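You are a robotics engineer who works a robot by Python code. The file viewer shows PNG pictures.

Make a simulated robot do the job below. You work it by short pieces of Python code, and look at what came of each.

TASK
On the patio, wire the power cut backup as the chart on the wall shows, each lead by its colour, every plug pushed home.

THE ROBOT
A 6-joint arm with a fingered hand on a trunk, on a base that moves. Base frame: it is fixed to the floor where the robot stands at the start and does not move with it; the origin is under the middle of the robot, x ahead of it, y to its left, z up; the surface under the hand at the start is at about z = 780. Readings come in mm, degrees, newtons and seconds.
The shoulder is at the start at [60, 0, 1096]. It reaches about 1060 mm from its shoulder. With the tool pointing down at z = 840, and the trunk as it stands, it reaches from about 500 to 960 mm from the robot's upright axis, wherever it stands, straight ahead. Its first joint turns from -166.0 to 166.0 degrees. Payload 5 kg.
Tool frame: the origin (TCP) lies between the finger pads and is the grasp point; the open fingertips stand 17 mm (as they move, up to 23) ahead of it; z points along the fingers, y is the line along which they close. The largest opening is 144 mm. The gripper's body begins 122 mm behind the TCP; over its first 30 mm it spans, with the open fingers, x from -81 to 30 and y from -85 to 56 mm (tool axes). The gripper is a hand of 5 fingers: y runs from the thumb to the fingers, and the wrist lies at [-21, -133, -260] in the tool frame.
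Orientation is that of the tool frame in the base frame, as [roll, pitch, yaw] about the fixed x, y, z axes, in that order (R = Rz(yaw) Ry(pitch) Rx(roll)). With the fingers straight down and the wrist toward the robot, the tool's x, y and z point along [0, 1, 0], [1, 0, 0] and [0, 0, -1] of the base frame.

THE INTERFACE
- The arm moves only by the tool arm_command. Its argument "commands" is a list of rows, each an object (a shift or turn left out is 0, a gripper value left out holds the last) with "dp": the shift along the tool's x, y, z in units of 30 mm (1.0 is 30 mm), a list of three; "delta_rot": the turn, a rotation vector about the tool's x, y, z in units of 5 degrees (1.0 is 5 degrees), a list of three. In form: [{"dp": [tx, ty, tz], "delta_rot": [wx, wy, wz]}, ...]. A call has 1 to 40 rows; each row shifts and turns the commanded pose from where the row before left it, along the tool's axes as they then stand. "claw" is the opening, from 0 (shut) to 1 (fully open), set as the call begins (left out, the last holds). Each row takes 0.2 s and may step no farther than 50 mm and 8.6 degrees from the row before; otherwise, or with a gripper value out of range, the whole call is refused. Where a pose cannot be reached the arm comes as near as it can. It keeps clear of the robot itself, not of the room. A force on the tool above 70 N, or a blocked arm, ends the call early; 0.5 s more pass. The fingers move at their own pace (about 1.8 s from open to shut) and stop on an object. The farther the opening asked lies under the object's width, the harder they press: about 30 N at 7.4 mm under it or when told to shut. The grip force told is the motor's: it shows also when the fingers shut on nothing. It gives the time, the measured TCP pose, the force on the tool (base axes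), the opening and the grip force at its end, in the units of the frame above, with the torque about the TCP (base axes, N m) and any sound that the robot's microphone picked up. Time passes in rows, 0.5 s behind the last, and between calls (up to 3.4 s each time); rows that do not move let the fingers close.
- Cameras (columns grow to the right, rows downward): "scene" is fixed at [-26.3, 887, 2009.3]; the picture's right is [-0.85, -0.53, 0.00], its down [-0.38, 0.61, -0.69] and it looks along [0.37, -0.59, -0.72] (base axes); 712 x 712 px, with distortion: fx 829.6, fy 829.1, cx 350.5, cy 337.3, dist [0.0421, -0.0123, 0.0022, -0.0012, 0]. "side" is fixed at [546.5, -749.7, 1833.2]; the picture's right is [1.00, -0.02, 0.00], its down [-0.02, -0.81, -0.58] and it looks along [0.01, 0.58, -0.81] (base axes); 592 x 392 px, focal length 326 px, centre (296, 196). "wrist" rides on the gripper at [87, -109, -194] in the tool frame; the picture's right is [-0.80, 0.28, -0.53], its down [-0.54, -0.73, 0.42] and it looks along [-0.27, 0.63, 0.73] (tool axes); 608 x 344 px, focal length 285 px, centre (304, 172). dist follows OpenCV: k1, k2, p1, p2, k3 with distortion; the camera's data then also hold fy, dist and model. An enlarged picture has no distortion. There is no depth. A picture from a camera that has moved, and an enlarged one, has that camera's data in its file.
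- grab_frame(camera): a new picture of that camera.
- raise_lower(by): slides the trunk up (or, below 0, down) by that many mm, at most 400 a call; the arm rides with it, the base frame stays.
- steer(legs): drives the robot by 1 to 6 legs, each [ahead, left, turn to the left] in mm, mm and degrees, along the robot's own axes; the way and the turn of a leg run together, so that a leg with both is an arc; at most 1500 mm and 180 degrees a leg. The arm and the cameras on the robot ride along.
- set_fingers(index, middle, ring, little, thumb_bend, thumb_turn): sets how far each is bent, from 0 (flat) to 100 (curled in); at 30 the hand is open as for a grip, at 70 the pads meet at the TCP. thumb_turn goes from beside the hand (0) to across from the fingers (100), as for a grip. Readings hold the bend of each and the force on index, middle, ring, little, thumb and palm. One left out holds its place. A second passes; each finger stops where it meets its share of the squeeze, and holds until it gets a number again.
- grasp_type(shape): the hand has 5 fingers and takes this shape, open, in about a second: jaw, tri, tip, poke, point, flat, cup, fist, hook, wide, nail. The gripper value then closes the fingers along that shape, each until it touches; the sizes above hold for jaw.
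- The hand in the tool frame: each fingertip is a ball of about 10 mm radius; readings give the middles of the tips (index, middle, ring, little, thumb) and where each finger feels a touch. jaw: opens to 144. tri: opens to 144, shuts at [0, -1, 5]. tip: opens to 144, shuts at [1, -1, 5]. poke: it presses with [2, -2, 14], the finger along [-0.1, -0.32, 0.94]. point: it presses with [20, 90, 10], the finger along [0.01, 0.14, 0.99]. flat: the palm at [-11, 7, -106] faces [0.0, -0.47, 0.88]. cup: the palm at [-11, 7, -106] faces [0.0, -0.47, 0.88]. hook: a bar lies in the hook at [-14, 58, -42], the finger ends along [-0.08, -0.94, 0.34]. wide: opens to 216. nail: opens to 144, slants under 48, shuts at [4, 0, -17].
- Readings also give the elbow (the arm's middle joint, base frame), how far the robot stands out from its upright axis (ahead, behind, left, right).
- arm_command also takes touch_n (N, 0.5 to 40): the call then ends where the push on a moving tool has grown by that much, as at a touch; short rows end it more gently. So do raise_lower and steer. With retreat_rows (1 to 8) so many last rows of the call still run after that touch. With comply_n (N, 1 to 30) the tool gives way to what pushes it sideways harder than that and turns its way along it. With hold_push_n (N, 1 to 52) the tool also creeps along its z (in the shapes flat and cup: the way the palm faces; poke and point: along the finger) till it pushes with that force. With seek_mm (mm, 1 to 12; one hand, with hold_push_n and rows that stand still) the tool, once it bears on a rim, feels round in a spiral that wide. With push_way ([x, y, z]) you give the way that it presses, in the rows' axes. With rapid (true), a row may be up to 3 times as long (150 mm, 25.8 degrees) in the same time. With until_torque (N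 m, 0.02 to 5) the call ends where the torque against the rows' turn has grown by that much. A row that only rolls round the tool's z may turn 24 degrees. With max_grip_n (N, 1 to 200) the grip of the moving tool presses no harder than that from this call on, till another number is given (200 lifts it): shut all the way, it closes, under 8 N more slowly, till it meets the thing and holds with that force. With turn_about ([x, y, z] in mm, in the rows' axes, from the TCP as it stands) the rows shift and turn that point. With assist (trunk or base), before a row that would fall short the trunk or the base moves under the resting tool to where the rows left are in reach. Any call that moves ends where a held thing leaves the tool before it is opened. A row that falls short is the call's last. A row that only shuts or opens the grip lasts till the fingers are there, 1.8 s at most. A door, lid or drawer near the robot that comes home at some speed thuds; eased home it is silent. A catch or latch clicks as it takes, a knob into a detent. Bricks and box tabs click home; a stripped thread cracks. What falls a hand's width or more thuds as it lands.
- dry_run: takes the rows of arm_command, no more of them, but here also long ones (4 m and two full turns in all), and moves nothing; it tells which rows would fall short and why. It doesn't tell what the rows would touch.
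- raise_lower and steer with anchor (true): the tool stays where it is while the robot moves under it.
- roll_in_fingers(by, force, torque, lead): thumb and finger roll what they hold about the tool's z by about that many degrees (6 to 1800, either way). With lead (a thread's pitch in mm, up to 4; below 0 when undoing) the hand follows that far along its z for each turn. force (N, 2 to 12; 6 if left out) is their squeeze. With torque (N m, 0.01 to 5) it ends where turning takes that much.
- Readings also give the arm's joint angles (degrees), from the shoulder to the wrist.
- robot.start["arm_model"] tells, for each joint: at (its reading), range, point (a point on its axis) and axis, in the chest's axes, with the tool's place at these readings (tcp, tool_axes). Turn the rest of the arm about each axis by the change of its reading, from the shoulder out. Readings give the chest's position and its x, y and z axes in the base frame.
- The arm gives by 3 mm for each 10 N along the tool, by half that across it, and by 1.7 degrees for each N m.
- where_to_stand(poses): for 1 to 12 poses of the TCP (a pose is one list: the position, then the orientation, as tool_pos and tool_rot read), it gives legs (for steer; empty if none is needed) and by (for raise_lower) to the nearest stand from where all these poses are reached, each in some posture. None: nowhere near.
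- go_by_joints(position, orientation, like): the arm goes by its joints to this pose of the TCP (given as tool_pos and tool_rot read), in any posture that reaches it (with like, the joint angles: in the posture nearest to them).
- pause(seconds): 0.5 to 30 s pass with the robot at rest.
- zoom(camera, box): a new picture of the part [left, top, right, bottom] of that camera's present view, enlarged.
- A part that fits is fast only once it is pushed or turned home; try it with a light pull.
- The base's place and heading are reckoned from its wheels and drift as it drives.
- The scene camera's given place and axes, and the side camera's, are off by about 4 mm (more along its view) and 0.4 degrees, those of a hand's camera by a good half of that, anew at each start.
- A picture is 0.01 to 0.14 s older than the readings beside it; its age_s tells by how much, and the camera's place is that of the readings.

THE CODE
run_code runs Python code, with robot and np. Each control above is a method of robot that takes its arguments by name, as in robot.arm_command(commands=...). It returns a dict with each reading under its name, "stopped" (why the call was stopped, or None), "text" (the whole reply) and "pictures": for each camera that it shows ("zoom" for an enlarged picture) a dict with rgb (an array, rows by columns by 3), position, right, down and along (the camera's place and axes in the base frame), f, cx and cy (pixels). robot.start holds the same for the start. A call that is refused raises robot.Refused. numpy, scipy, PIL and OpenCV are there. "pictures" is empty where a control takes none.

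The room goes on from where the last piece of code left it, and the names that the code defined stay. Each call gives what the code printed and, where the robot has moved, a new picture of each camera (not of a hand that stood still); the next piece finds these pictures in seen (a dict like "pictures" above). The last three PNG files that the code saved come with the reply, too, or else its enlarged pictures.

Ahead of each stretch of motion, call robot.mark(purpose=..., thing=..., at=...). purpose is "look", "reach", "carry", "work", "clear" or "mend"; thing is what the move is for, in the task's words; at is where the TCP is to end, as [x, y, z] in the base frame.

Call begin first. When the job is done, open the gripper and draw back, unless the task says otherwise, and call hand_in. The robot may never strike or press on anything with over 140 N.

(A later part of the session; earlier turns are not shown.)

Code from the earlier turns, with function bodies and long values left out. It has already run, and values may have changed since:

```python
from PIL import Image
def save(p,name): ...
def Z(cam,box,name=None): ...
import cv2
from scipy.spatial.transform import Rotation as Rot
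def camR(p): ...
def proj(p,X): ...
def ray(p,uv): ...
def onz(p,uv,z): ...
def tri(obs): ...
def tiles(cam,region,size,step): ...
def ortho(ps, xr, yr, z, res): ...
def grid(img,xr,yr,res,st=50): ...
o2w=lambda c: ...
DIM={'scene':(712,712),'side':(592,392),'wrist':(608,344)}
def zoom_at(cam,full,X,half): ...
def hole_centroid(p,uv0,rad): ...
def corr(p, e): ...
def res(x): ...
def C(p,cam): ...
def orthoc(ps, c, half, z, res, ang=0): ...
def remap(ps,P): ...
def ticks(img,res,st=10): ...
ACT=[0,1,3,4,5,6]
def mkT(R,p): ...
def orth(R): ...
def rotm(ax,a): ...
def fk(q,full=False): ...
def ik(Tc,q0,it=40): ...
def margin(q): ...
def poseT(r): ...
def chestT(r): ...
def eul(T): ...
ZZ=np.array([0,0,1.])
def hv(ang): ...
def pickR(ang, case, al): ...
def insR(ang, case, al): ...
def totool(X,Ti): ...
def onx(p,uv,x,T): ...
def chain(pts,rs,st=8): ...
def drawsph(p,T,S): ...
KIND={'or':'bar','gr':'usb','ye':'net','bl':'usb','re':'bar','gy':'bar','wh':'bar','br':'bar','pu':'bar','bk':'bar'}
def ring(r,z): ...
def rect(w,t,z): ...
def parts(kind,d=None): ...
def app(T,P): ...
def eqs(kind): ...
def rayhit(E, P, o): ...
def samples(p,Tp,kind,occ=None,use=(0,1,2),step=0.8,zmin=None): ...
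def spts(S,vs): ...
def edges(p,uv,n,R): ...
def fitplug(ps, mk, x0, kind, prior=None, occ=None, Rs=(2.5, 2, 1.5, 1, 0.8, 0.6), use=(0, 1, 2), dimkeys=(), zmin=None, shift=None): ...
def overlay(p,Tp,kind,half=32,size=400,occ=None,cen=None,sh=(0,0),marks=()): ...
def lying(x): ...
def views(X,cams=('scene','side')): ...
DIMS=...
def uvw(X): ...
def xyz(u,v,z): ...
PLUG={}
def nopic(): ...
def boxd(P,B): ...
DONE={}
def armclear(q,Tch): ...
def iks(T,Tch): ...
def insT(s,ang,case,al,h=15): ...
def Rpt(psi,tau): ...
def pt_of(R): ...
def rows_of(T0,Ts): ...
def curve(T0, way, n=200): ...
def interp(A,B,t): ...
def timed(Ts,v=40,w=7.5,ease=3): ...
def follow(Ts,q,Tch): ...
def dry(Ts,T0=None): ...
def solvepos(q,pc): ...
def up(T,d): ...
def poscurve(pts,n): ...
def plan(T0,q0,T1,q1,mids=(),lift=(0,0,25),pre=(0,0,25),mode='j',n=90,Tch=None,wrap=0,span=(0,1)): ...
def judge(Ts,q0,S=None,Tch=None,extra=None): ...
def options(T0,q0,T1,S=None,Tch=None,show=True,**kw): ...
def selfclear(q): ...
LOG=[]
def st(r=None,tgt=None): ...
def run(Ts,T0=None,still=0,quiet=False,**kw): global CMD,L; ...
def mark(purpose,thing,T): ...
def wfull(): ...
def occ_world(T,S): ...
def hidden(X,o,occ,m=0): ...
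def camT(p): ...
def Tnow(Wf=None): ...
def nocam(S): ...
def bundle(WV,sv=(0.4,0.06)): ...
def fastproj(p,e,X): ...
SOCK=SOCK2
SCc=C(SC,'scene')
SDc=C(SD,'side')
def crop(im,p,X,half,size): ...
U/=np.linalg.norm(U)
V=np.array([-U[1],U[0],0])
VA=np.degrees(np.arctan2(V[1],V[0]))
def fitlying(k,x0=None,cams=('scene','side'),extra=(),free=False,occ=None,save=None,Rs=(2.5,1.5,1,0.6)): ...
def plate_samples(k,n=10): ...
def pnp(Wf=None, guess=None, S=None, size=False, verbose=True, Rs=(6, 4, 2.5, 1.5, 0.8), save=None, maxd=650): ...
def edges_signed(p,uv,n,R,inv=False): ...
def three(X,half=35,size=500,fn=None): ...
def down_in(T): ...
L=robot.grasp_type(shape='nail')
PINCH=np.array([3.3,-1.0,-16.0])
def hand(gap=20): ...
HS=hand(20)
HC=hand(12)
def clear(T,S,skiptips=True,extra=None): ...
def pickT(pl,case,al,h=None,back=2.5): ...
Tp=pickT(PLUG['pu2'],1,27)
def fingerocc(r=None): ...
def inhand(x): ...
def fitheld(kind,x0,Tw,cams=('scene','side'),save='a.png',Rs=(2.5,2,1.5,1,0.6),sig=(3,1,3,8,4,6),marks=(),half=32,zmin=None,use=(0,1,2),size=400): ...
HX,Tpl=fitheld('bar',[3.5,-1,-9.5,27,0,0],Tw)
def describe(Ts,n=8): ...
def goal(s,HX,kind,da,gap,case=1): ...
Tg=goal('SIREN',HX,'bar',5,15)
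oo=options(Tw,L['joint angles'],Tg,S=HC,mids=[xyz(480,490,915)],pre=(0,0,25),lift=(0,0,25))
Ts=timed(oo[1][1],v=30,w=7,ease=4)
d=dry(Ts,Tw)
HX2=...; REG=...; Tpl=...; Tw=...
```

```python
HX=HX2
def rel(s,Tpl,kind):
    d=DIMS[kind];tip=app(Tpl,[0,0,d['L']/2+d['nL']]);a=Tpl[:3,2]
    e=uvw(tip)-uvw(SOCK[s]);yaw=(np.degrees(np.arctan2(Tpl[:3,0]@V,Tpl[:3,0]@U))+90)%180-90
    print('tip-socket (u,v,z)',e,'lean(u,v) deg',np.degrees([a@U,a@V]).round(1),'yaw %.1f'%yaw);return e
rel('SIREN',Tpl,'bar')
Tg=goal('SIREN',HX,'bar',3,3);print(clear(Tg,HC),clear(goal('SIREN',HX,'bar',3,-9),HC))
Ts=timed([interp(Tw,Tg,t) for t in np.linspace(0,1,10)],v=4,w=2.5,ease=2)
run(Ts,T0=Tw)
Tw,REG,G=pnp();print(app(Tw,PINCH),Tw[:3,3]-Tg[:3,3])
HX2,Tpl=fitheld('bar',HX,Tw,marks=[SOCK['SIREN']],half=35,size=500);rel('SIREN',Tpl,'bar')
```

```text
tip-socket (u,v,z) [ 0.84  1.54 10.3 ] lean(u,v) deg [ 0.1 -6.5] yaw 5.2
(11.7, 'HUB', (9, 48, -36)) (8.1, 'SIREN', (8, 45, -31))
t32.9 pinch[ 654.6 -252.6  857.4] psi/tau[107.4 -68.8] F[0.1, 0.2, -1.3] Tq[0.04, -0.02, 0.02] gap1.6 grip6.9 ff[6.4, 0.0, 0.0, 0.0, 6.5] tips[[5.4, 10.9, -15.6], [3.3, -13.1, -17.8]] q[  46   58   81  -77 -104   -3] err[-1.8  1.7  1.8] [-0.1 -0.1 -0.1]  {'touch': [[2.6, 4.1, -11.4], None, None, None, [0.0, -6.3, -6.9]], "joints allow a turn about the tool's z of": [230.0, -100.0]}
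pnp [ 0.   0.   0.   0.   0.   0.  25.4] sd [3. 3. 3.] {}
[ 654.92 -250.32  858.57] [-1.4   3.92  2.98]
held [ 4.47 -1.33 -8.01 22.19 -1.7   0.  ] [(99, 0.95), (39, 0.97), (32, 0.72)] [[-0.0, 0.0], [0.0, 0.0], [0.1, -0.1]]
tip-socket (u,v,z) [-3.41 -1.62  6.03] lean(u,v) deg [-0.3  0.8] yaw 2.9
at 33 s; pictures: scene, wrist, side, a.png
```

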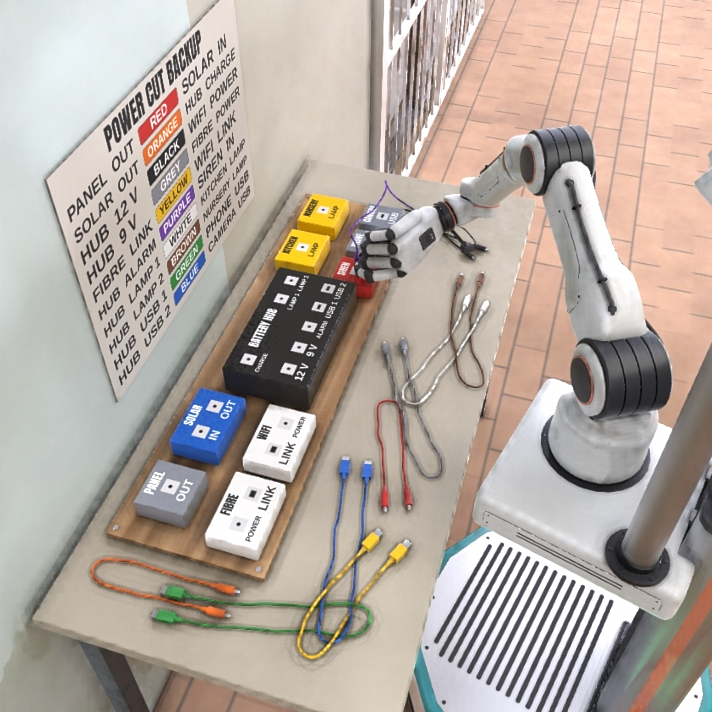

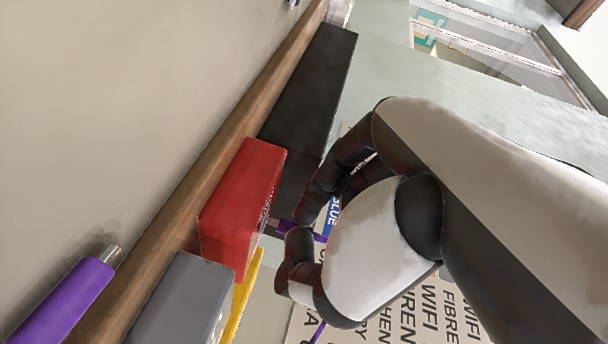

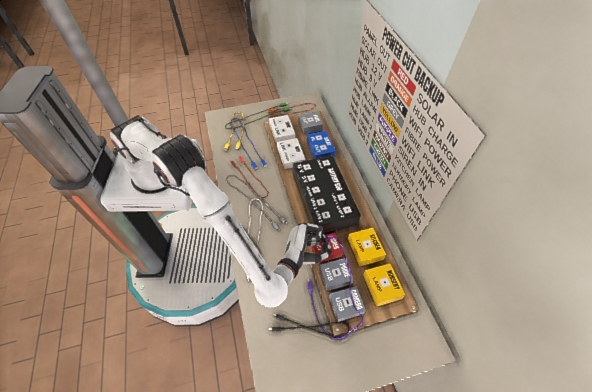

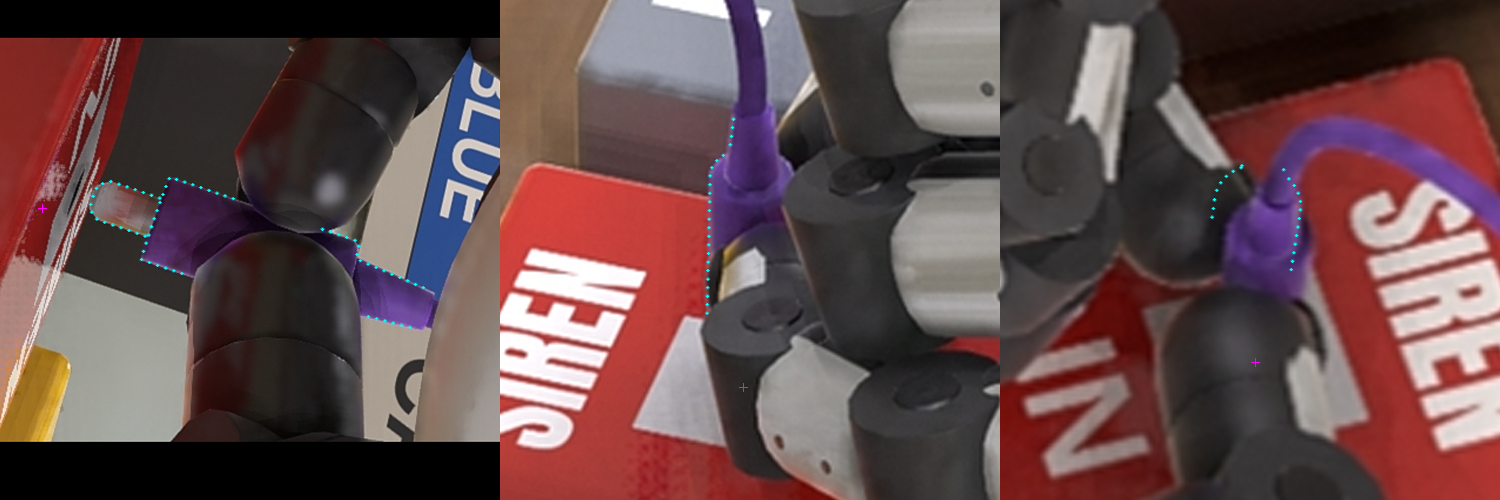

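```python
c0=np.array([661.12-1.24,-254.17+3.61,863.65+2.32]);R_=Rot.from_rotvec(np.radians([0.1,-0.16,0.02])).as_matrix();Gprev=mkT(R_,c0-R_@c0+[1.24,-3.61,-2.32])
Tw,REG,G=pnp(guess=Gprev);print(app(Tw,PINCH),Tw[:3,3]-Tg[:3,3])
HX2,Tpl=fitheld('bar',HX,Tw,marks=[SOCK['SIREN']],half=30,size=500);rel('SIREN',Tpl,'bar')
```

```text
pnp [ 0.   0.   0.   0.   0.   0.  25.4] sd [3. 3. 3.] {}
[ 656.18 -253.92  856.24] [-0.14  0.33  0.7 ]
held [ 4.32 -1.05 -7.47 22.1  -1.74  0.  ] [(99, 0.95), (43, 0.91), (32, 0.97)] [[0.0, -0.0], [-0.1, 0.1], [0.1, 0.1]]
tip-socket (u,v,z) [ 0.07 -0.71  3.68] lean(u,v) deg [-0.3  0.9] yaw 2.9
at 33 s; pictures: a.png
```

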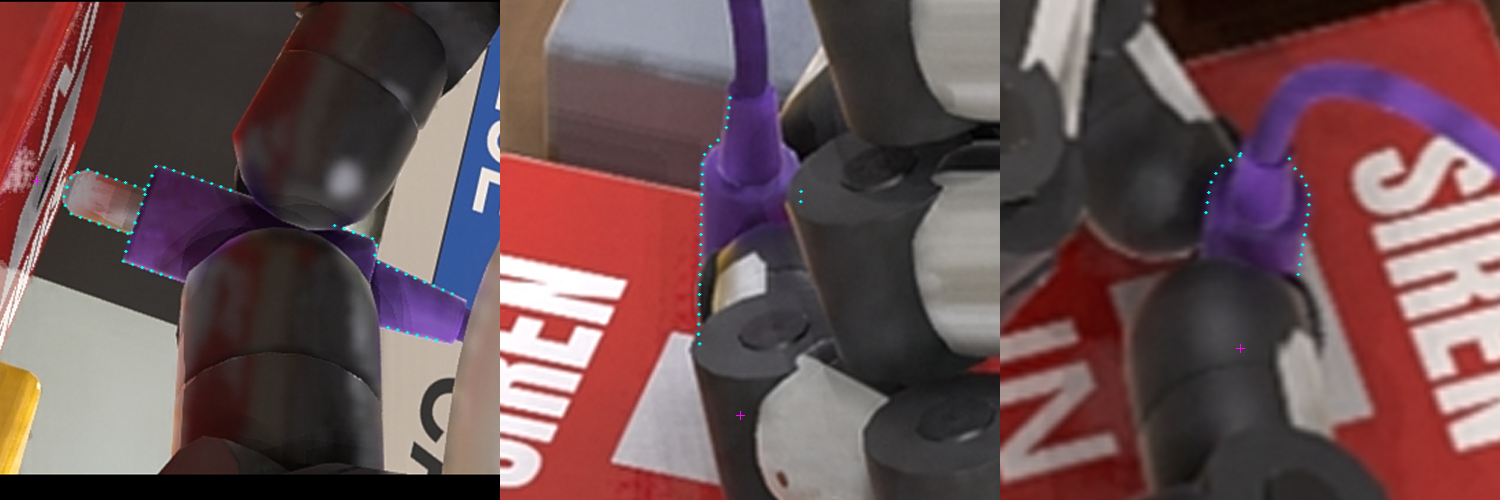

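```python
HX=HX2
Tg=up(Tw,0.6*V);T_in=Tg.copy()
mark('work','purple plug into SIREN IN',up(Tg,-12))
run([up(Tg,-h) for h in np.arange(1,13.1,1)],T0=Tw,touch_n=4)
Tn=G@Tnow();print('went',uvw(Tn[:3,3])-uvw(T_in[:3,3]))
Tw,REG,G=pnp(guess=G,verbose=False)
HX2,Tpl=fitheld('bar',HX,Tw,marks=[SOCK['SIREN']],half=30,size=500,zmin=SOCK['SIREN'][2]+0.5);rel('SIREN',Tpl,'bar')
```

```text
t35.2 pinch[ 656.9 -251.3  852.2] psi/tau[107.4 -68.6] F[-0.9, 0.4, -0.5] Tq[0.0, -0.02, 0.03] gap2.1 grip14.2 ff[13.3, 0.0, 0.0, 0.0, 12.1] tips[[5.4, 10.9, -15.6], [3.3, -13.1, -17.8]] q[  46   59   81  -77 -104   -3] err[0.1 2.5 8.9] [-0.1  0.2 -0.1] STOP:stopped in row 9: the force on the tool changed by as much as was asked; the commanded pose now lies on the row's line, as far along as the tool got {'touch': [[2.3, 3.7, -9.0], None, None, None, [-0.7, -5.8, -7.8]], "joints allow a turn about the tool's z of": [230.0, -100.0], 'stopped in row 9': "the force on the tool changed by as much as was asked; the commanded pose now lies on the row's line, as far along as the tool got"}
went [ 0.55  1.   -6.59]
held [ 4.16 -0.9  -7.47 22.44 -1.77 -0.  ] [(84, 0.96), (43, 0.91), (31, 0.94)] [[-0.0, 0.0], [-0.0, 0.1], [-0.2, -0.1]]
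tip-socket (u,v,z) [ 0.47  1.03 -2.74] lean(u,v) deg [-0.4  1.1] yaw 2.9
at 35 s; pictures: scene, wrist, side, a.png
```

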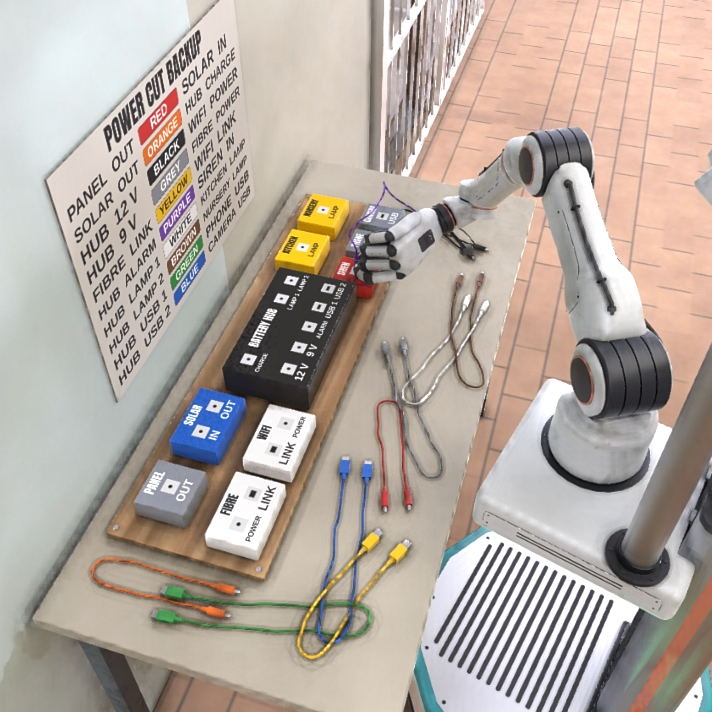

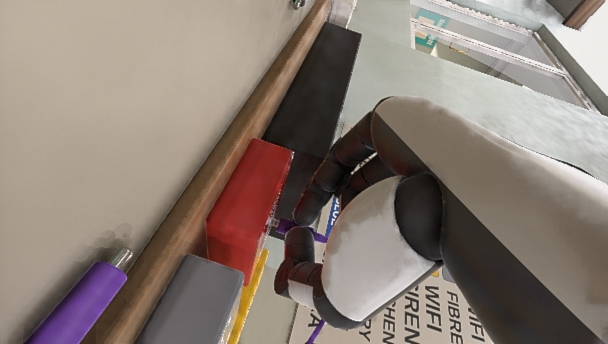

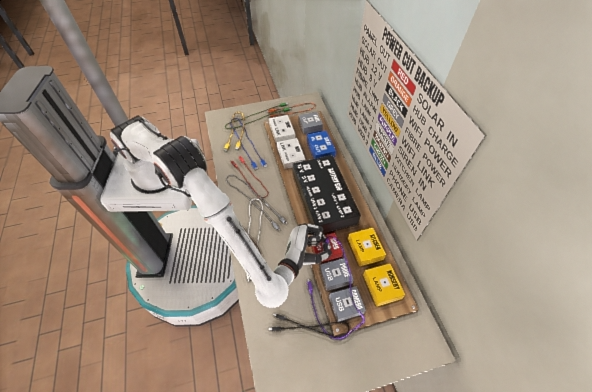

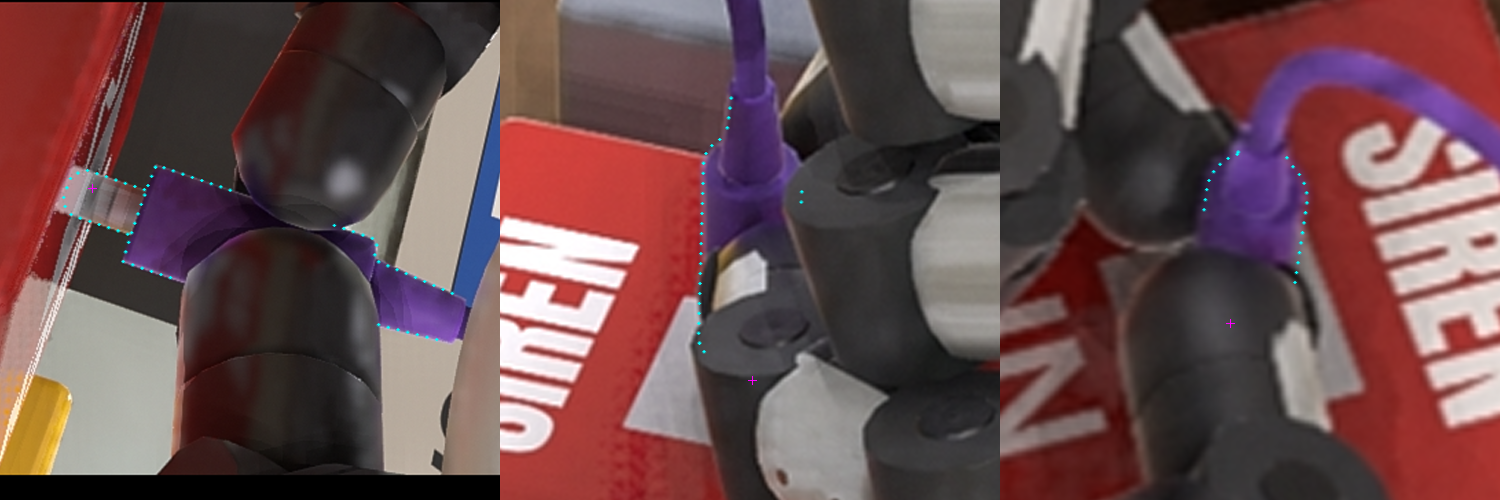

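```python
Tg=up(Tw,-0.4*U-0.7*V)
run([Tg]*7,T0=Tw,hold_push_n=10,push_way=down_in(Tg))
Tn=G@Tnow();print('went',uvw(Tn[:3,3])-uvw(T_in[:3,3]))
Tw,REG,G=pnp(guess=G,verbose=False)
HX2,Tpl=fitheld('bar',HX,Tw,marks=[SOCK['SIREN']],half=30,size=500,zmin=SOCK['SIREN'][2]+0.5);rel('SIREN',Tpl,'bar')
```

```text
t36.8 pinch[ 656.7 -252.3  847. ] psi/tau[107.5 -68.8] F[-0.6, -0.1, 8.0] Tq[-0.02, 0.09, -0.02] gap2.6 grip14.7 ff[14.7, 0.0, 0.1, 0.1, 13.1] tips[[5.4, 10.9, -15.6], [3.3, -14.1, -17.7]] q[  46   59   80  -77 -104   -4] err[-0.4  1.6 -2.7] [-0.2 -0.2 -0. ]  {'mean force': [-0.29, 0.28, 6.07], 'touch': [[-0.3, 5.9, -7.6], None, None, None, [-0.7, -5.7, -7.2]], "joints allow a turn about the tool's z of": [230.0, -100.0]}
went [  0.51  -0.41 -12.09]
held [ 0.92 -0.33 -8.14 22.35 -2.17  0.  ] [(78, 0.94), (48, 0.79), (41, 0.93)] [[-0.0, 0.0], [-0.0, 0.0], [-0.1, -0.1]]
tip-socket (u,v,z) [ 0.2   0.19 -4.98] lean(u,v) deg [0.2 1.2] yaw 3.0
at 37 s; pictures: scene, wrist, side, a.png
```

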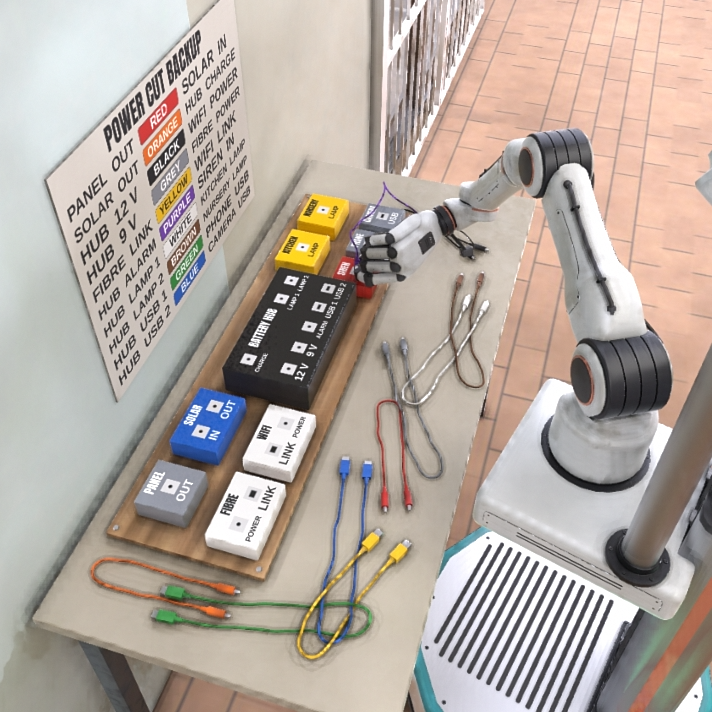

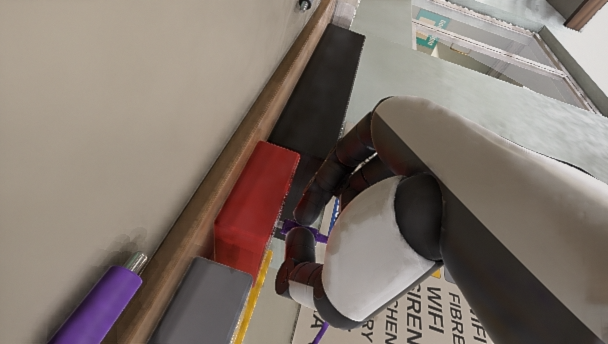

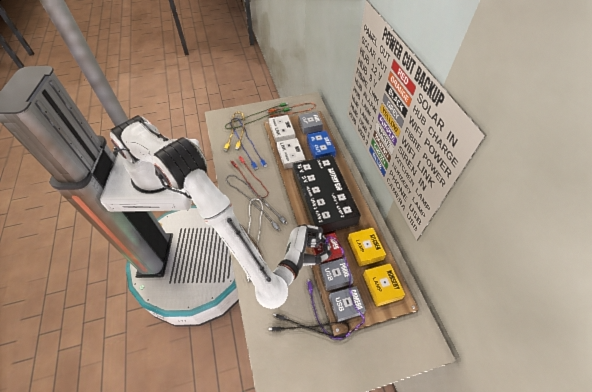

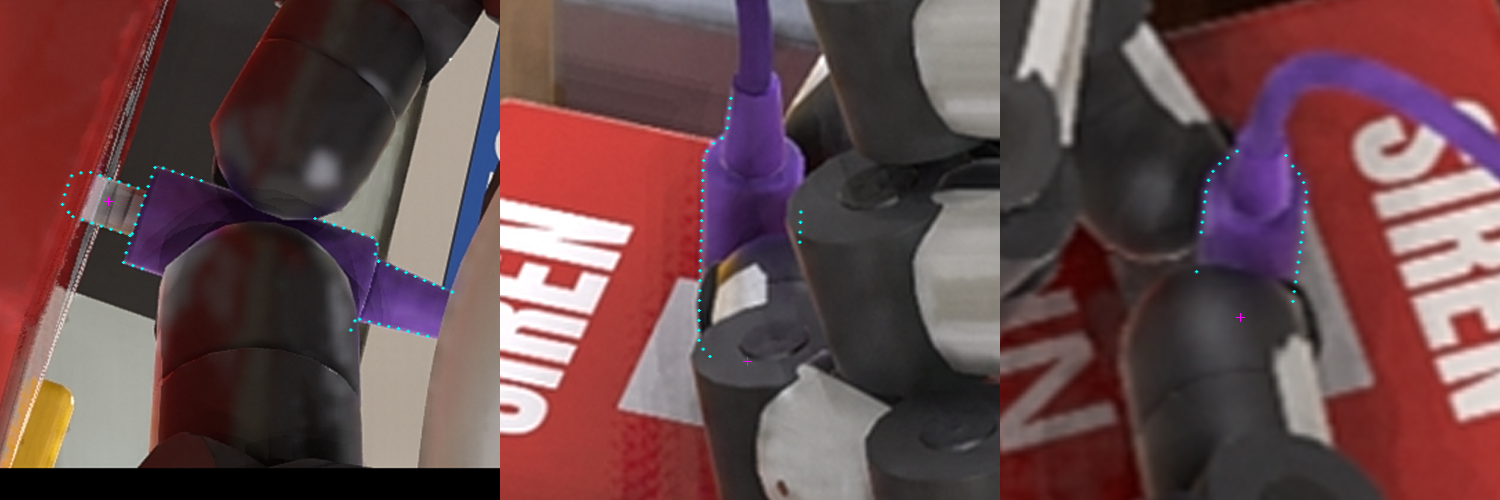

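```python
run([Tw]*4,T0=Tw,claw=0,max_grip_n=35)
run([Tw]*7,T0=Tw,hold_push_n=14,push_way=down_in(Tw))
Tn=G@Tnow();print('went',uvw(Tn[:3,3])-uvw(T_in[:3,3]))
Tw,REG,G=pnp(guess=G,verbose=False);HX=HX2
HX2,Tpl=fitheld('bar',HX,Tw,marks=[SOCK['SIREN']],half=30,size=500,zmin=SOCK['SIREN'][2]+0.5);rel('SIREN',Tpl,'bar')
```

```text
t37.7 pinch[ 656.7 -251.9  846.9] psi/tau[107.5 -68.8] F[-1.3, 1.1, 8.3] Tq[0.02, 0.1, 0.0] gap1.7 grip29.8 ff[27.3, 0.0, 0.1, 0.1, 24.5] tips[[6.3, 12.2, -14.8], [2.4, -12.2, -18.0]] q[  46   59   81  -77 -104   -4] err[0.2 2.5 2.7] [-0.1  0.  -0.2]  {'mean force': [-0.34, 0.88, 8.5], 'touch': [[1.6, 5.2, -6.3], None, None, None, [0.5, -5.6, -8.1]], "joints allow a turn about the tool's z of": [230.0, -100.0]}
t39.3 pinch[ 656.1 -252.5  841.1] psi/tau[107.6 -68.8] F[-0.6, 1.3, 10.5] Tq[-0.03, 0.11, 0.0] gap1.0 grip29.5 ff[31.1, 0.0, 0.1, 0.0, 28.0] tips[[4.9, 11.1, -15.4], [1.6, -13.4, -17.5]] q[  46   60   80  -77 -104   -4] err[-0.4  1.9 -3.1] [-0.2  0.  -0. ]  {'mean force': [-0.6, 1.0, 8.09], 'touch': [[1.1, 5.3, -7.9], None, None, None, [-0.3, -6.0, -6.8]], "joints allow a turn about the tool's z of": [230.0, -100.0], 'heard': 'snap'}
went [  1.39  -0.22 -17.38]
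held [-0.25 -0.09 -8.68 21.78 -1.36  0.  ] [(51, 0.94), (43, 0.88), (34, 0.97)] [[-0.0, 0.0], [-0.1, 0.1], [-0.2, -0.1]]
tip-socket (u,v,z) [ 0.58  0.08 -9.  ] lean(u,v) deg [-0.5  0.7] yaw 3.0
at 39 s; pictures: scene, wrist, side, a.png
```

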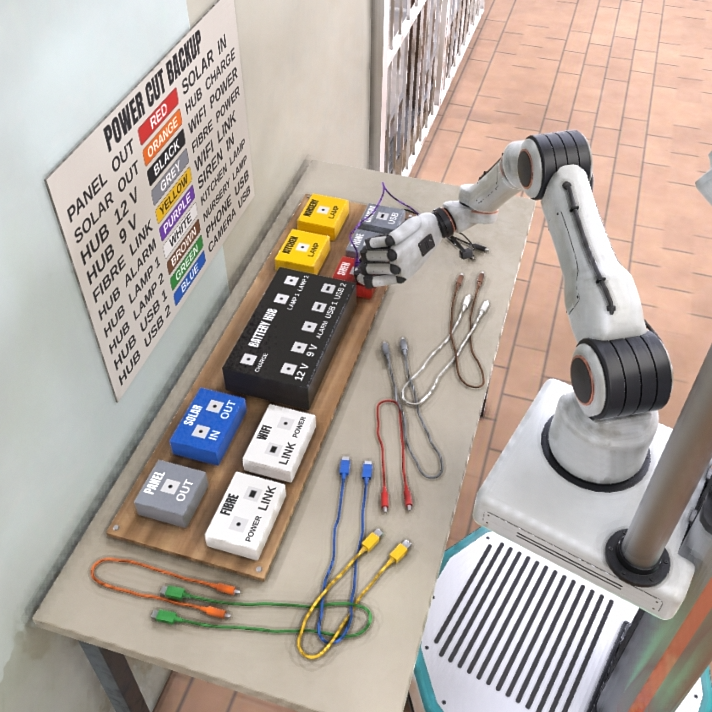

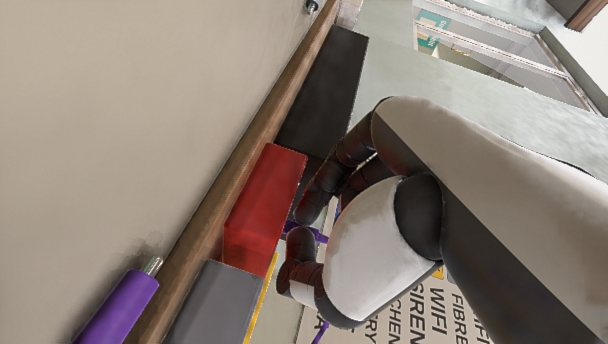

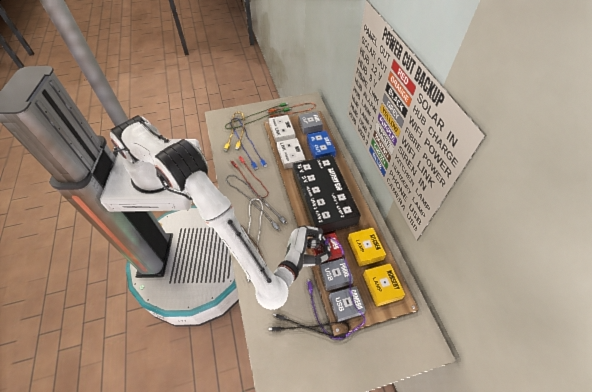

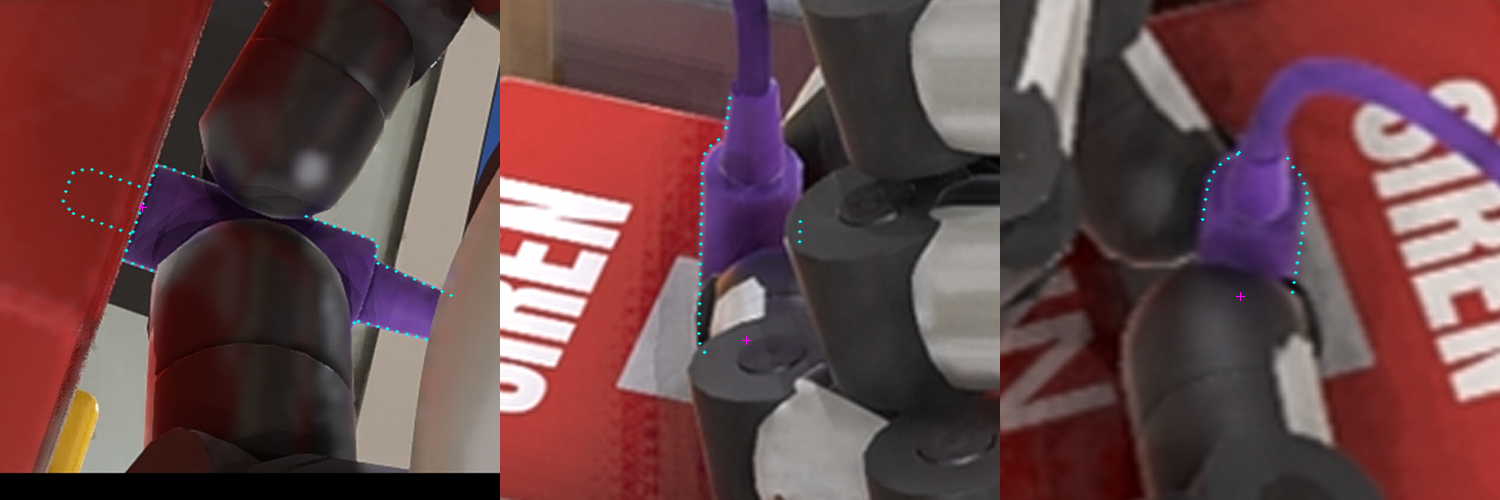

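```python
def pulltest(n=4,rows=5):
    T=poseT(L);z0=Tnow()[2,3]
    run([T]*rows,T0=T,hold_push_n=n,push_way=[-a for a in down_in(T)],quiet=True)
    print('pull: F',L['force'],'mean',L.get('mean force'),'rose %.1f'%(Tnow()[2,3]-z0),L.get('heard',''),L['stopped'] or '')
mark('work','light pull on the purple plug',Tw)
pulltest()
Tw,REG,G=pnp(guess=G,verbose=False);HX=HX2
HX2,Tpl=fitheld('bar',HX,Tw,save=None,zmin=SOCK['SIREN'][2]+0.5);rel('SIREN',Tpl,'bar')
def topview(u0,u1,v0,v1,cams=('scene','side'),res=0.6,z=785,fn='a.png',stack='v'):
    uu,vv=np.meshgrid(np.arange(u0,u1,res),np.arange(v1,v0,-res));P=uu[...,None]*U+vv[...,None]*V+z*ZZ;out=[]
    for cam in cams:
        full=SCc if cam=='scene' else SDc;c=proj(full,np.array([xyz(a,b,z) for a in(u0,u1) for b in(v0,v1)]));W,H=DIM[cam]
        lo=np.clip(c.min(0),0,[W-1,H-1]).astype(int);hi=np.clip(c.max(0),0,[W-1,H-1]).astype(int)+1
        size=int(min(260,max(120,res*330))) if cam=='scene' else int(min(150,max(66,res*150)))
        ps=[C(p,cam) for p in tiles(cam,[lo[0],lo[1],max(hi[0]-10,lo[0]+1),max(hi[1]-10,lo[1]+1)],size,size-12)]
        im=remap(ps,P)
        for a in np.arange(np.ceil(u0/50)*50,u1,50):
            cv2.putText(im,str(int(a)),(int((a-u0)/res)-12,12),0,0.4,(255,0,0),1)
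            for b in np.arange(np.ceil(v0/50)*50,v1,50): cv2.drawMarker(im,(int((a-u0)/res),int((v1-b)/res)),(255,0,0),0,5,1)
        for b in np.arange(np.ceil(v0/50)*50,v1,50): cv2.putText(im,str(int(b)),(2,int((v1-b)/res)+4),0,0.4,(255,0,0),1)
        out.append(im)
    Image.fromarray(np.vstack(out) if stack=='v' else np.hstack(out)).save(fn)
topview(380,840,250,720,stack='h',res=0.7)
```

```text
pull: F [1.4, 1.2, -1.4] mean [0.97, -0.12, -1.94] rose 4.1  
held [ 0.64 -1.87 -9.49 21.44 -0.01 -0.  ] [(70, 0.67), (36, 0.94), (35, 0.97)] [[0.0, 0.0], [-0.1, -0.0], [-0.2, 0.1]]
tip-socket (u,v,z) [ 0.28  0.2  -5.5 ] lean(u,v) deg [-2.   0.2] yaw 2.9
at 41 s; pictures: scene, wrist, side, a.png
```

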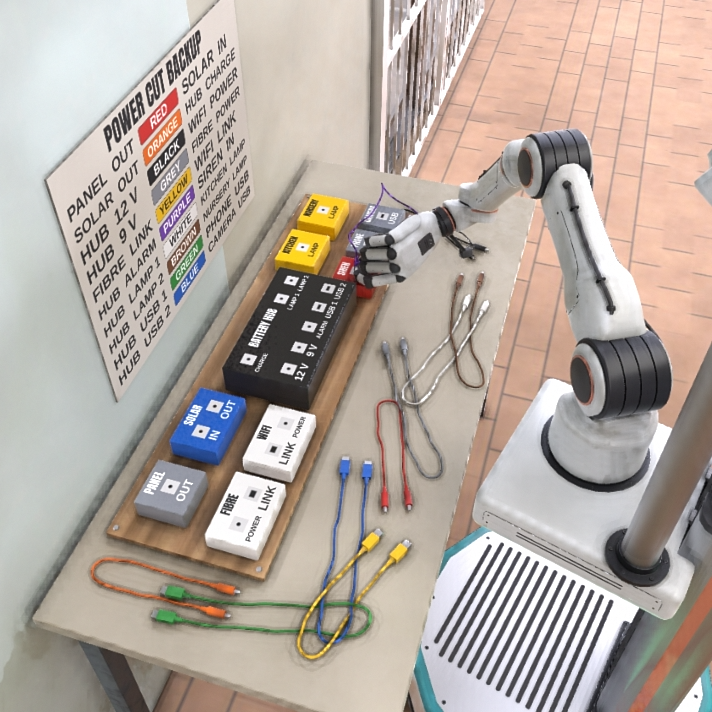

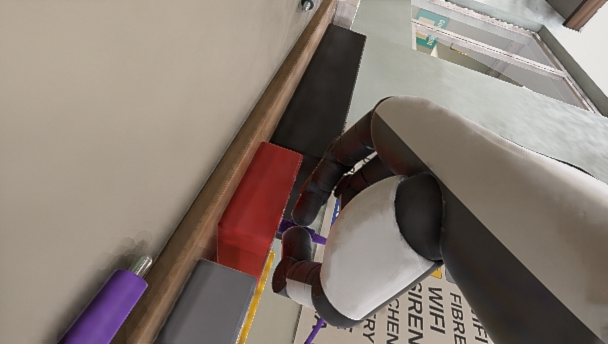

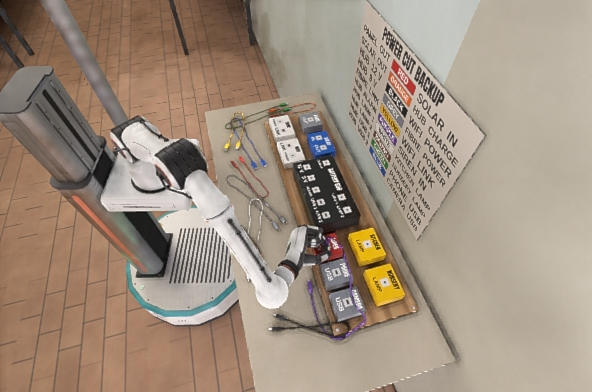

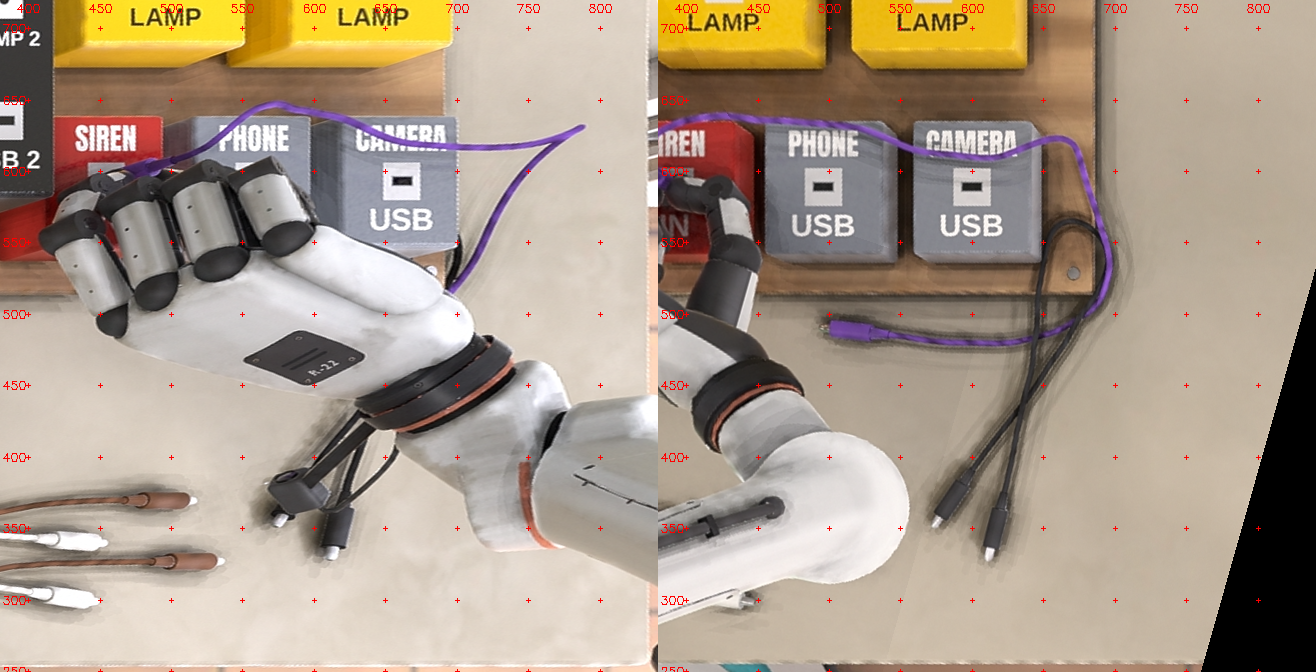

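```python
print(L['text'][:700])
HX2,Tpl=fitheld('bar',HX2,Tw,marks=[SOCK['SIREN']],half=30,size=500,zmin=SOCK['SIREN'][2]+0.5);rel('SIREN',Tpl,'bar')
```

```text
t: 40.6
tool_pos: [670.1, -244.7, 842.7]
tool_rot: [174.7, 68.8, -167.4]
force: [1.4, 1.2, -1.4]
mean force: [0.97, -0.12, -1.94]
ft_torque: [0.03, -0.07, 0.0]
finger_gap: 0.0
grasp_force: 30.0
shape: nail
bend: [75.0, 100.0, 100.0, 100.0, 55.0, 100.0]
finger forces: [26.3, 0.0, 0.1, 0.1, 26.1, 0.1]
fingertips: [[5.8, 10.1, -14.8], [-12.1, -3.2, -84.1], [-35.6, -5.2, -93.5], [-53.3, -6.6, -101.5], [5.2, -14.0, -16.8]]
touch: [[5.0, 3.7, -7.8], -, -, -, [4.2, -6.9, -6.0]]
joint angles: [46.2, 59.7, 0.0, 80.4, -77.2, -104.1, -4.0]
elbow: [283.6, -234.1, 1241.4]
joints allow a turn about the tool's z of: [230.0, -100.0]
trunk travel left (down, up): [-505.0, 85.0]
robot x, y, heading: [-1.2, -2
held [ 0.45 -1.93 -9.63 21.33 -0.13 -0.  ] [(70, 0.69), (35, 0.97), (35, 1.0)] [[0.0, 0.0], [-0.2, -0.0], [-0.1, 0.1]]
tip-socket (u,v,z) [ 0.4   0.1  -5.28] lean(u,v) deg [-1.8  0.1] yaw 2.9
at 41 s; pictures: a.png
```

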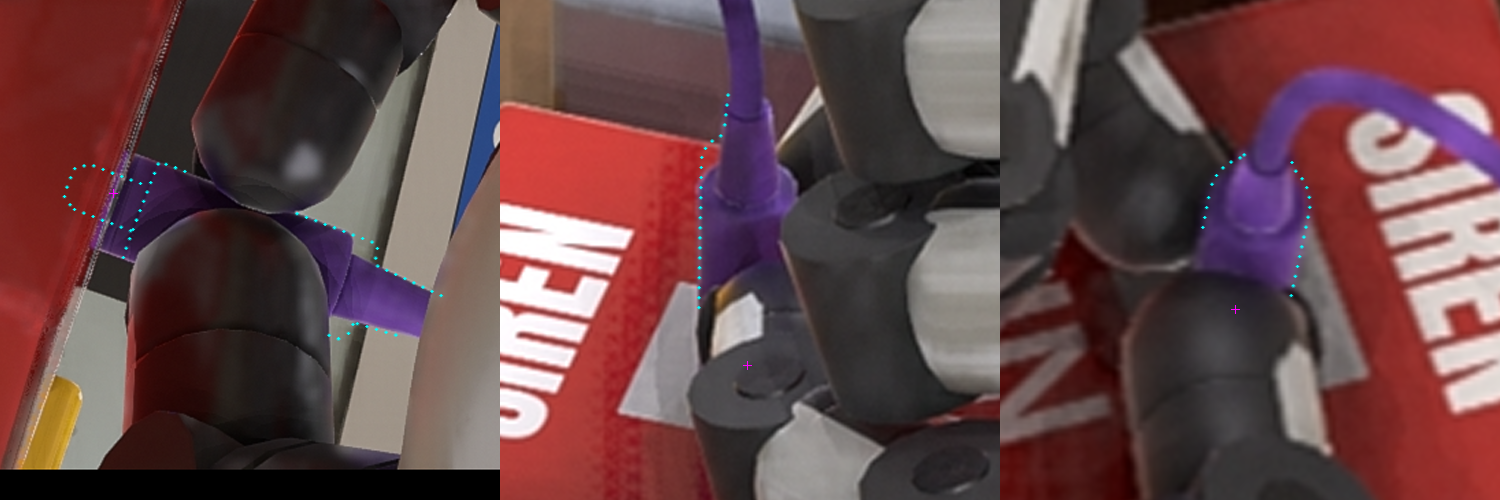

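```python
DONE['SIREN']='pu'
def uvp(u,v,ang_uv): p=xyz(u,v,786);return np.array([p[0],p[1],786,VA-90+ang_uv])   # ang_uv: 0=+u, 90=+v
occ=occ_world(Tw,HS)
ims=[]
for k,x0 in(('bk1',uvp(588,373,-125)),('bk2',uvp(615,350,-100)),('pu1',uvp(515,491,175))):
    xx,im=fitlying(k,x0,cams=('side',) if k!='bk2' else('scene','side'),occ=occ,Rs=(4,2.5,1.5,1,0.6));PLUG[k]=xx[:4];ims.append(im)
Image.fromarray(np.hstack(ims)).save('a.png')
def chest_at(u,v=0,z=1097): return mkT(np.eye(3),xyz(u,v,z))
def qstr(T,Tch):
    qs=iks(T,Tch)
    return ' / '.join(str(q[ACT].round().astype(int).tolist())+('' if margin(q)>2 else 'x') for q in qs)+(' self%d arm%d'%(selfclear(qs[0]),armclear(qs[0],Tch)) if qs else 'none')
for bu in(180,250,320):
    Tch=chest_at(bu);print('base',bu)
    print(' bk2',qstr(pickT(PLUG['bk2'],1,27),Tch),clear(pickT(PLUG['bk2'],1,27),HS))
    for s,da in(('12V',0),('12V',45),('W_POW',0),('W_POW',45),('ALARM',0),('ALARM',-60)):
        print(' ',s,da,qstr(insT(s,VA+da,1,23,h=16),Tch),clear(insT(s,VA+da,1,23,h=16),HC)[:2])
```

```text
bk1 [ 505.8  -474.08  786.6  -200.72   -0.29   -0.  ] [586.05 370.32 786.6 ] [(153, 0.88)]
bk2 [ 494.   -508.01  784.58 -179.09    1.06   -0.  ] [615.92 350.36 784.58] [(81, 0.84), (159, 0.83)]
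pu1 [ 602.63 -376.78  786.58   98.29   -0.27   -0.  ] [516.22 488.5  786.58] [(143, 0.94)]
base 180
 bk2 [41, 67, 57, -31, 123, -169] / [41, 67, 57, 149, -123, 11] self24 arm168 (7.8, 'TABLE', (-62, 24, -57))
  12V 0 [-11, 30, 138, 113, 74, 93] / [-11, 30, 138, -67, -74, -87] self130 arm157 (8.7, 'HUB')
  12V 45 [0, 43, 107, 45, 94, 106] / [0, 43, 107, -135, -94, -74] self109 arm82 (-6.1, 'HUB')
  W_POW 0 [-29, 35, 139, 177, 78, 129]x / [-29, 35, 139, -3, -78, -51] self105 arm127 (1.6, 'HUB')
  W_POW 45 [-11, 44, 114, 59, 86, 103] / [-11, 44, 114, -121, -86, -77] self117 arm59 (-8.5, 'HUB')
  ALARM 0 [7, 32, 133, 92, 77, 97] / [7, 32, 133, -88, -77, -83] self127 arm157 (5.1, 'HUB')
  ALARM -60 [-35, 31, 135, -156, 73, 74] / [-35, 31, 135, 24, -73, -106] self128 arm157 (5.1, 'HUB')
base 250
 bk2 [38, 57, 76, -21, 109, -160] / [38, 57, 76, 159, -109, 20] self30 arm168 (7.8, 'TABLE', (-62, 24, -57))
  12V 0 [-23, 30, 137, 166, 72, 132]x / [-23, 30, 137, -14, -72, -48] self135 arm157 (8.7, 'HUB')
  12V 45 [-7, 42, 109, 54, 89, 108] / [-7, 42, 109, -126, -89, -72] self115 arm82 (-6.1, 'HUB')
  W_POW 0 [-41, 36, 135, -173, 74, 127]x / [-41, 36, 135, 7, -74, -53] self98 arm127 (1.6, 'HUB')
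  W_POW 45 [-19, 44, 114, 69, 82, 104] / [-19, 44, 114, -111, -82, -76] self122 arm59 (-8.5, 'HUB')
  ALARM 0 [-4, 30, 137, 105, 75, 94] / [-4, 30, 137, -75, -75, -86] self129 arm157 (5.1, 'HUB')
  ALARM -60 [-44, 33, 130, -144, 73, 70] / [-44, 33, 130, 36, -73, -110] self133 arm157 (5.1, 'HUB')
base 320
 bk2 [34, 50, 90, -13, 99, -155] / [34, 50, 90, 167, -99, 25]x self36 arm168 (7.8, 'TABLE', (-62, 24, -57))
  12V 0 [-34, 31, 134, 177, 68, 129]x / [-34, 31, 134, -3, -68, -51] self134 arm157 (8.7, 'HUB')
  12V 45 [-16, 42, 110, 63, 84, 110] / [-16, 42, 110, -117, -84, -70] self120 arm82 (-6.1, 'HUB')
  W_POW 0 [-50, 38, 129, 157, 69, 86] / [-50, 38, 129, -23, -69, -94] self121 arm127 (1.6, 'HUB')
  W_POW 45 [-28, 45, 112, 78, 78, 107] / [-28, 45, 112, -102, -78, -73] self127 arm59 (-8.5, 'HUB')
  ALARM 0 [-16, 30, 138, 159, 73, 133] / [-16, 30, 138, -21, -73, -47] self134 arm157 (5.1, 'HUB')
  ALARM -60 [-53, 36, 124, -134, 73, 64] / [-53, 36, 124, 46, -73, -116] self133 arm157 (5.1, 'HUB')
at 41 s; pictures: a.png
```

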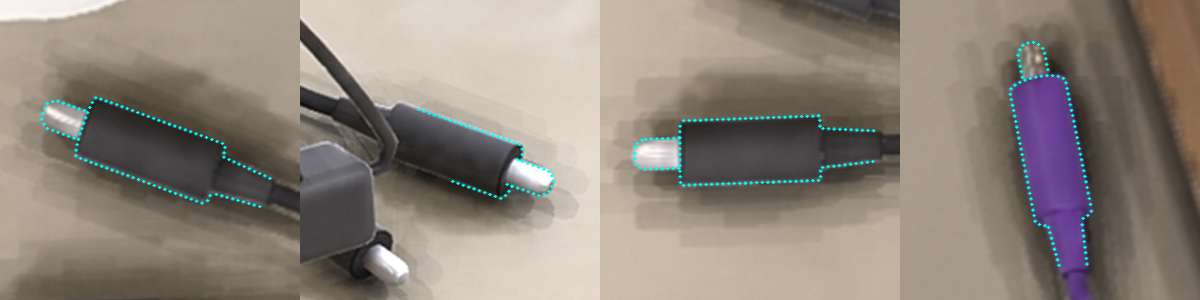

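```python
ZV=779.0;ZT=780.2
def fitlying(k,x0=None,cams=('scene','side'),extra=(),free=False,occ=None,save=None,Rs=(2.5,1.5,1,0.6),size=300):
    kind=KIND[k[:2]];x0=PLUG[k] if x0 is None else np.array(x0,float);z=ZV+DIMS[kind]['t']/2
    ps=views(np.array([x0[0],x0[1],z]),cams)+list(extra)
    pr=(lambda v:[(v[2]-z)/3,v[4]/8,v[5]/(0.1 if kind=='bar' else 10)]) if free else (lambda v:[(v[2]-z)/0.3,v[4]/0.5,v[5]/0.1])
    xx,Tp,q,sh=fitplug(ps,lying,[x0[0],x0[1],z,x0[3],0,0],kind,prior=pr,occ=occ,Rs=Rs)
    print(k,xx,'uv',uvw(xx[:3]),'ang %.0f'%((xx[3]-VA+90+180)%360-180),q)
    im=np.hstack([overlay(p,Tp,kind,size=size,occ=occ) for p in ps])
    if save: Image.fromarray(im).save(save)
    return xx,im
print([(r['t'],r['bend']) for r in LOG[6:]])
def release(T,kind='bar',back=28,rise=70,side=0):
    h=T[:3,2].copy();h[2]=0;h/=np.linalg.norm(h);y=T[:3,1]
    run([T]*3,T0=T,claw=(17 if kind=='bar' else 21)/144,quiet=True)
    ss,P,s=poscurve([np.zeros(3),-h*back*0.6+ZZ*4,-h*back*1.2+ZZ*rise*0.45+y*side*0.5,-h*back*1.4+ZZ*rise+y*side],30)
    Ts=timed([up(T,p) for p in P],v=25,ease=3);run(Ts,T0=T);return Ts[-1]
mark('clear','purple plug in SIREN IN',up(Tw,-35*V+90*ZZ))
Tc=release(Tw,rise=90)
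mark('reach','black lead, first plug',up(Tc,250*U))
def drive(du,dv=0):
    global L
    d=du*U+dv*V;h=np.radians(L['robot x, y, heading'][2]);c,s=np.cos(h),np.sin(h)
    L=robot.steer(legs=[[float(c*d[0]+s*d[1]),float(-s*d[0]+c*d[1]),0]]);st();print(L['robot x, y, heading'],uvw(L['chest position']))
drive(250)
Tw,REG,G=pnp(guess=G,Rs=(12,8,5,3,1.5,0.8));print(uvw(app(Tw,PINCH)))
topview(380,840,250,720,stack='h',res=0.7)
```

```text
[(13.3, [63.0, 93.0, 95.0, 96.0, 64.0, 100.0]), (16.6, [72.0, 93.0, 95.0, 96.0, 50.0, 100.0]), (18.4, [73.0, 93.0, 95.0, 96.0, 51.0, 100.0]), (19.7, [73.0, 93.0, 95.0, 96.0, 51.0, 100.0]), (21.3, [73.0, 93.0, 95.0, 96.0, 51.0, 100.0]), (22.7, [73.0, 93.0, 95.0, 96.0, 51.0, 100.0]), (24.7, [75.0, 100.0, 100.0, 100.0, 54.0, 100.0]), (31.3, [74.0, 100.0, 100.0, 100.0, 54.0, 100.0]), (32.9, [74.0, 100.0, 100.0, 100.0, 54.0, 100.0]), (35.2, [74.0, 100.0, 100.0, 100.0, 54.0, 100.0]), (36.8, [74.0, 100.0, 100.0, 100.0, 54.0, 100.0]), (37.7, [74.0, 100.0, 100.0, 100.0, 55.0, 100.0]), (39.3, [74.0, 100.0, 100.0, 100.0, 55.0, 100.0]), (40.6, [75.0, 100.0, 100.0, 100.0, 55.0, 100.0])]
t44.5 pinch[ 618.  -262.7  936. ] psi/tau[107.5 -68.6] F[-0.8, 0.4, -0.1] Tq[0.0, -0.01, 0.01] gap18.0 grip0.0 ff[0.0, 0.0, 0.1, 0.1, 0.0] tips[[3.9, 20.1, -14.8], [3.1, -19.3, -18.4]] q[  50   47   88  -78 -109    2] err[-2.6  2.9  3. ] [-0.1  0.3  0.1]  {"joints allow a turn about the tool's z of": [220.0, -110.0]}
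t46.5 pinch[ 680.4 -509.4  934.7] psi/tau[107.8 -68.6] F[-0.2, -0.5, -1.1] Tq[0.05, -0.02, -0.03] gap18.0 grip0.2 ff[0.0, 0.0, 0.1, 0.1, 0.1] tips[[3.9, 20.1, -14.8], [3.1, -19.3, -18.4]] q[  50   48   88  -77 -110    2]  
[61.9, -246.4, 0.2] [ 254.83   -1.85 1097.2 ]
pnp [-0.3   5.34  0.44 -0.1   0.09  0.07 25.42] sd [0.37 0.21 0.12] {'USB1': 1.0, 'USB2': 1.0, 'SIREN': 0.8, 'LAMP2': 1.0, 'PHONE': 0.5, 'CAMERA': 0.5, 'KITCHEN': 0.8, 'NURSERY': 1.0}
[662.08 531.84 932.94]
at 46 s; pictures: scene, wrist, side, a.png
```

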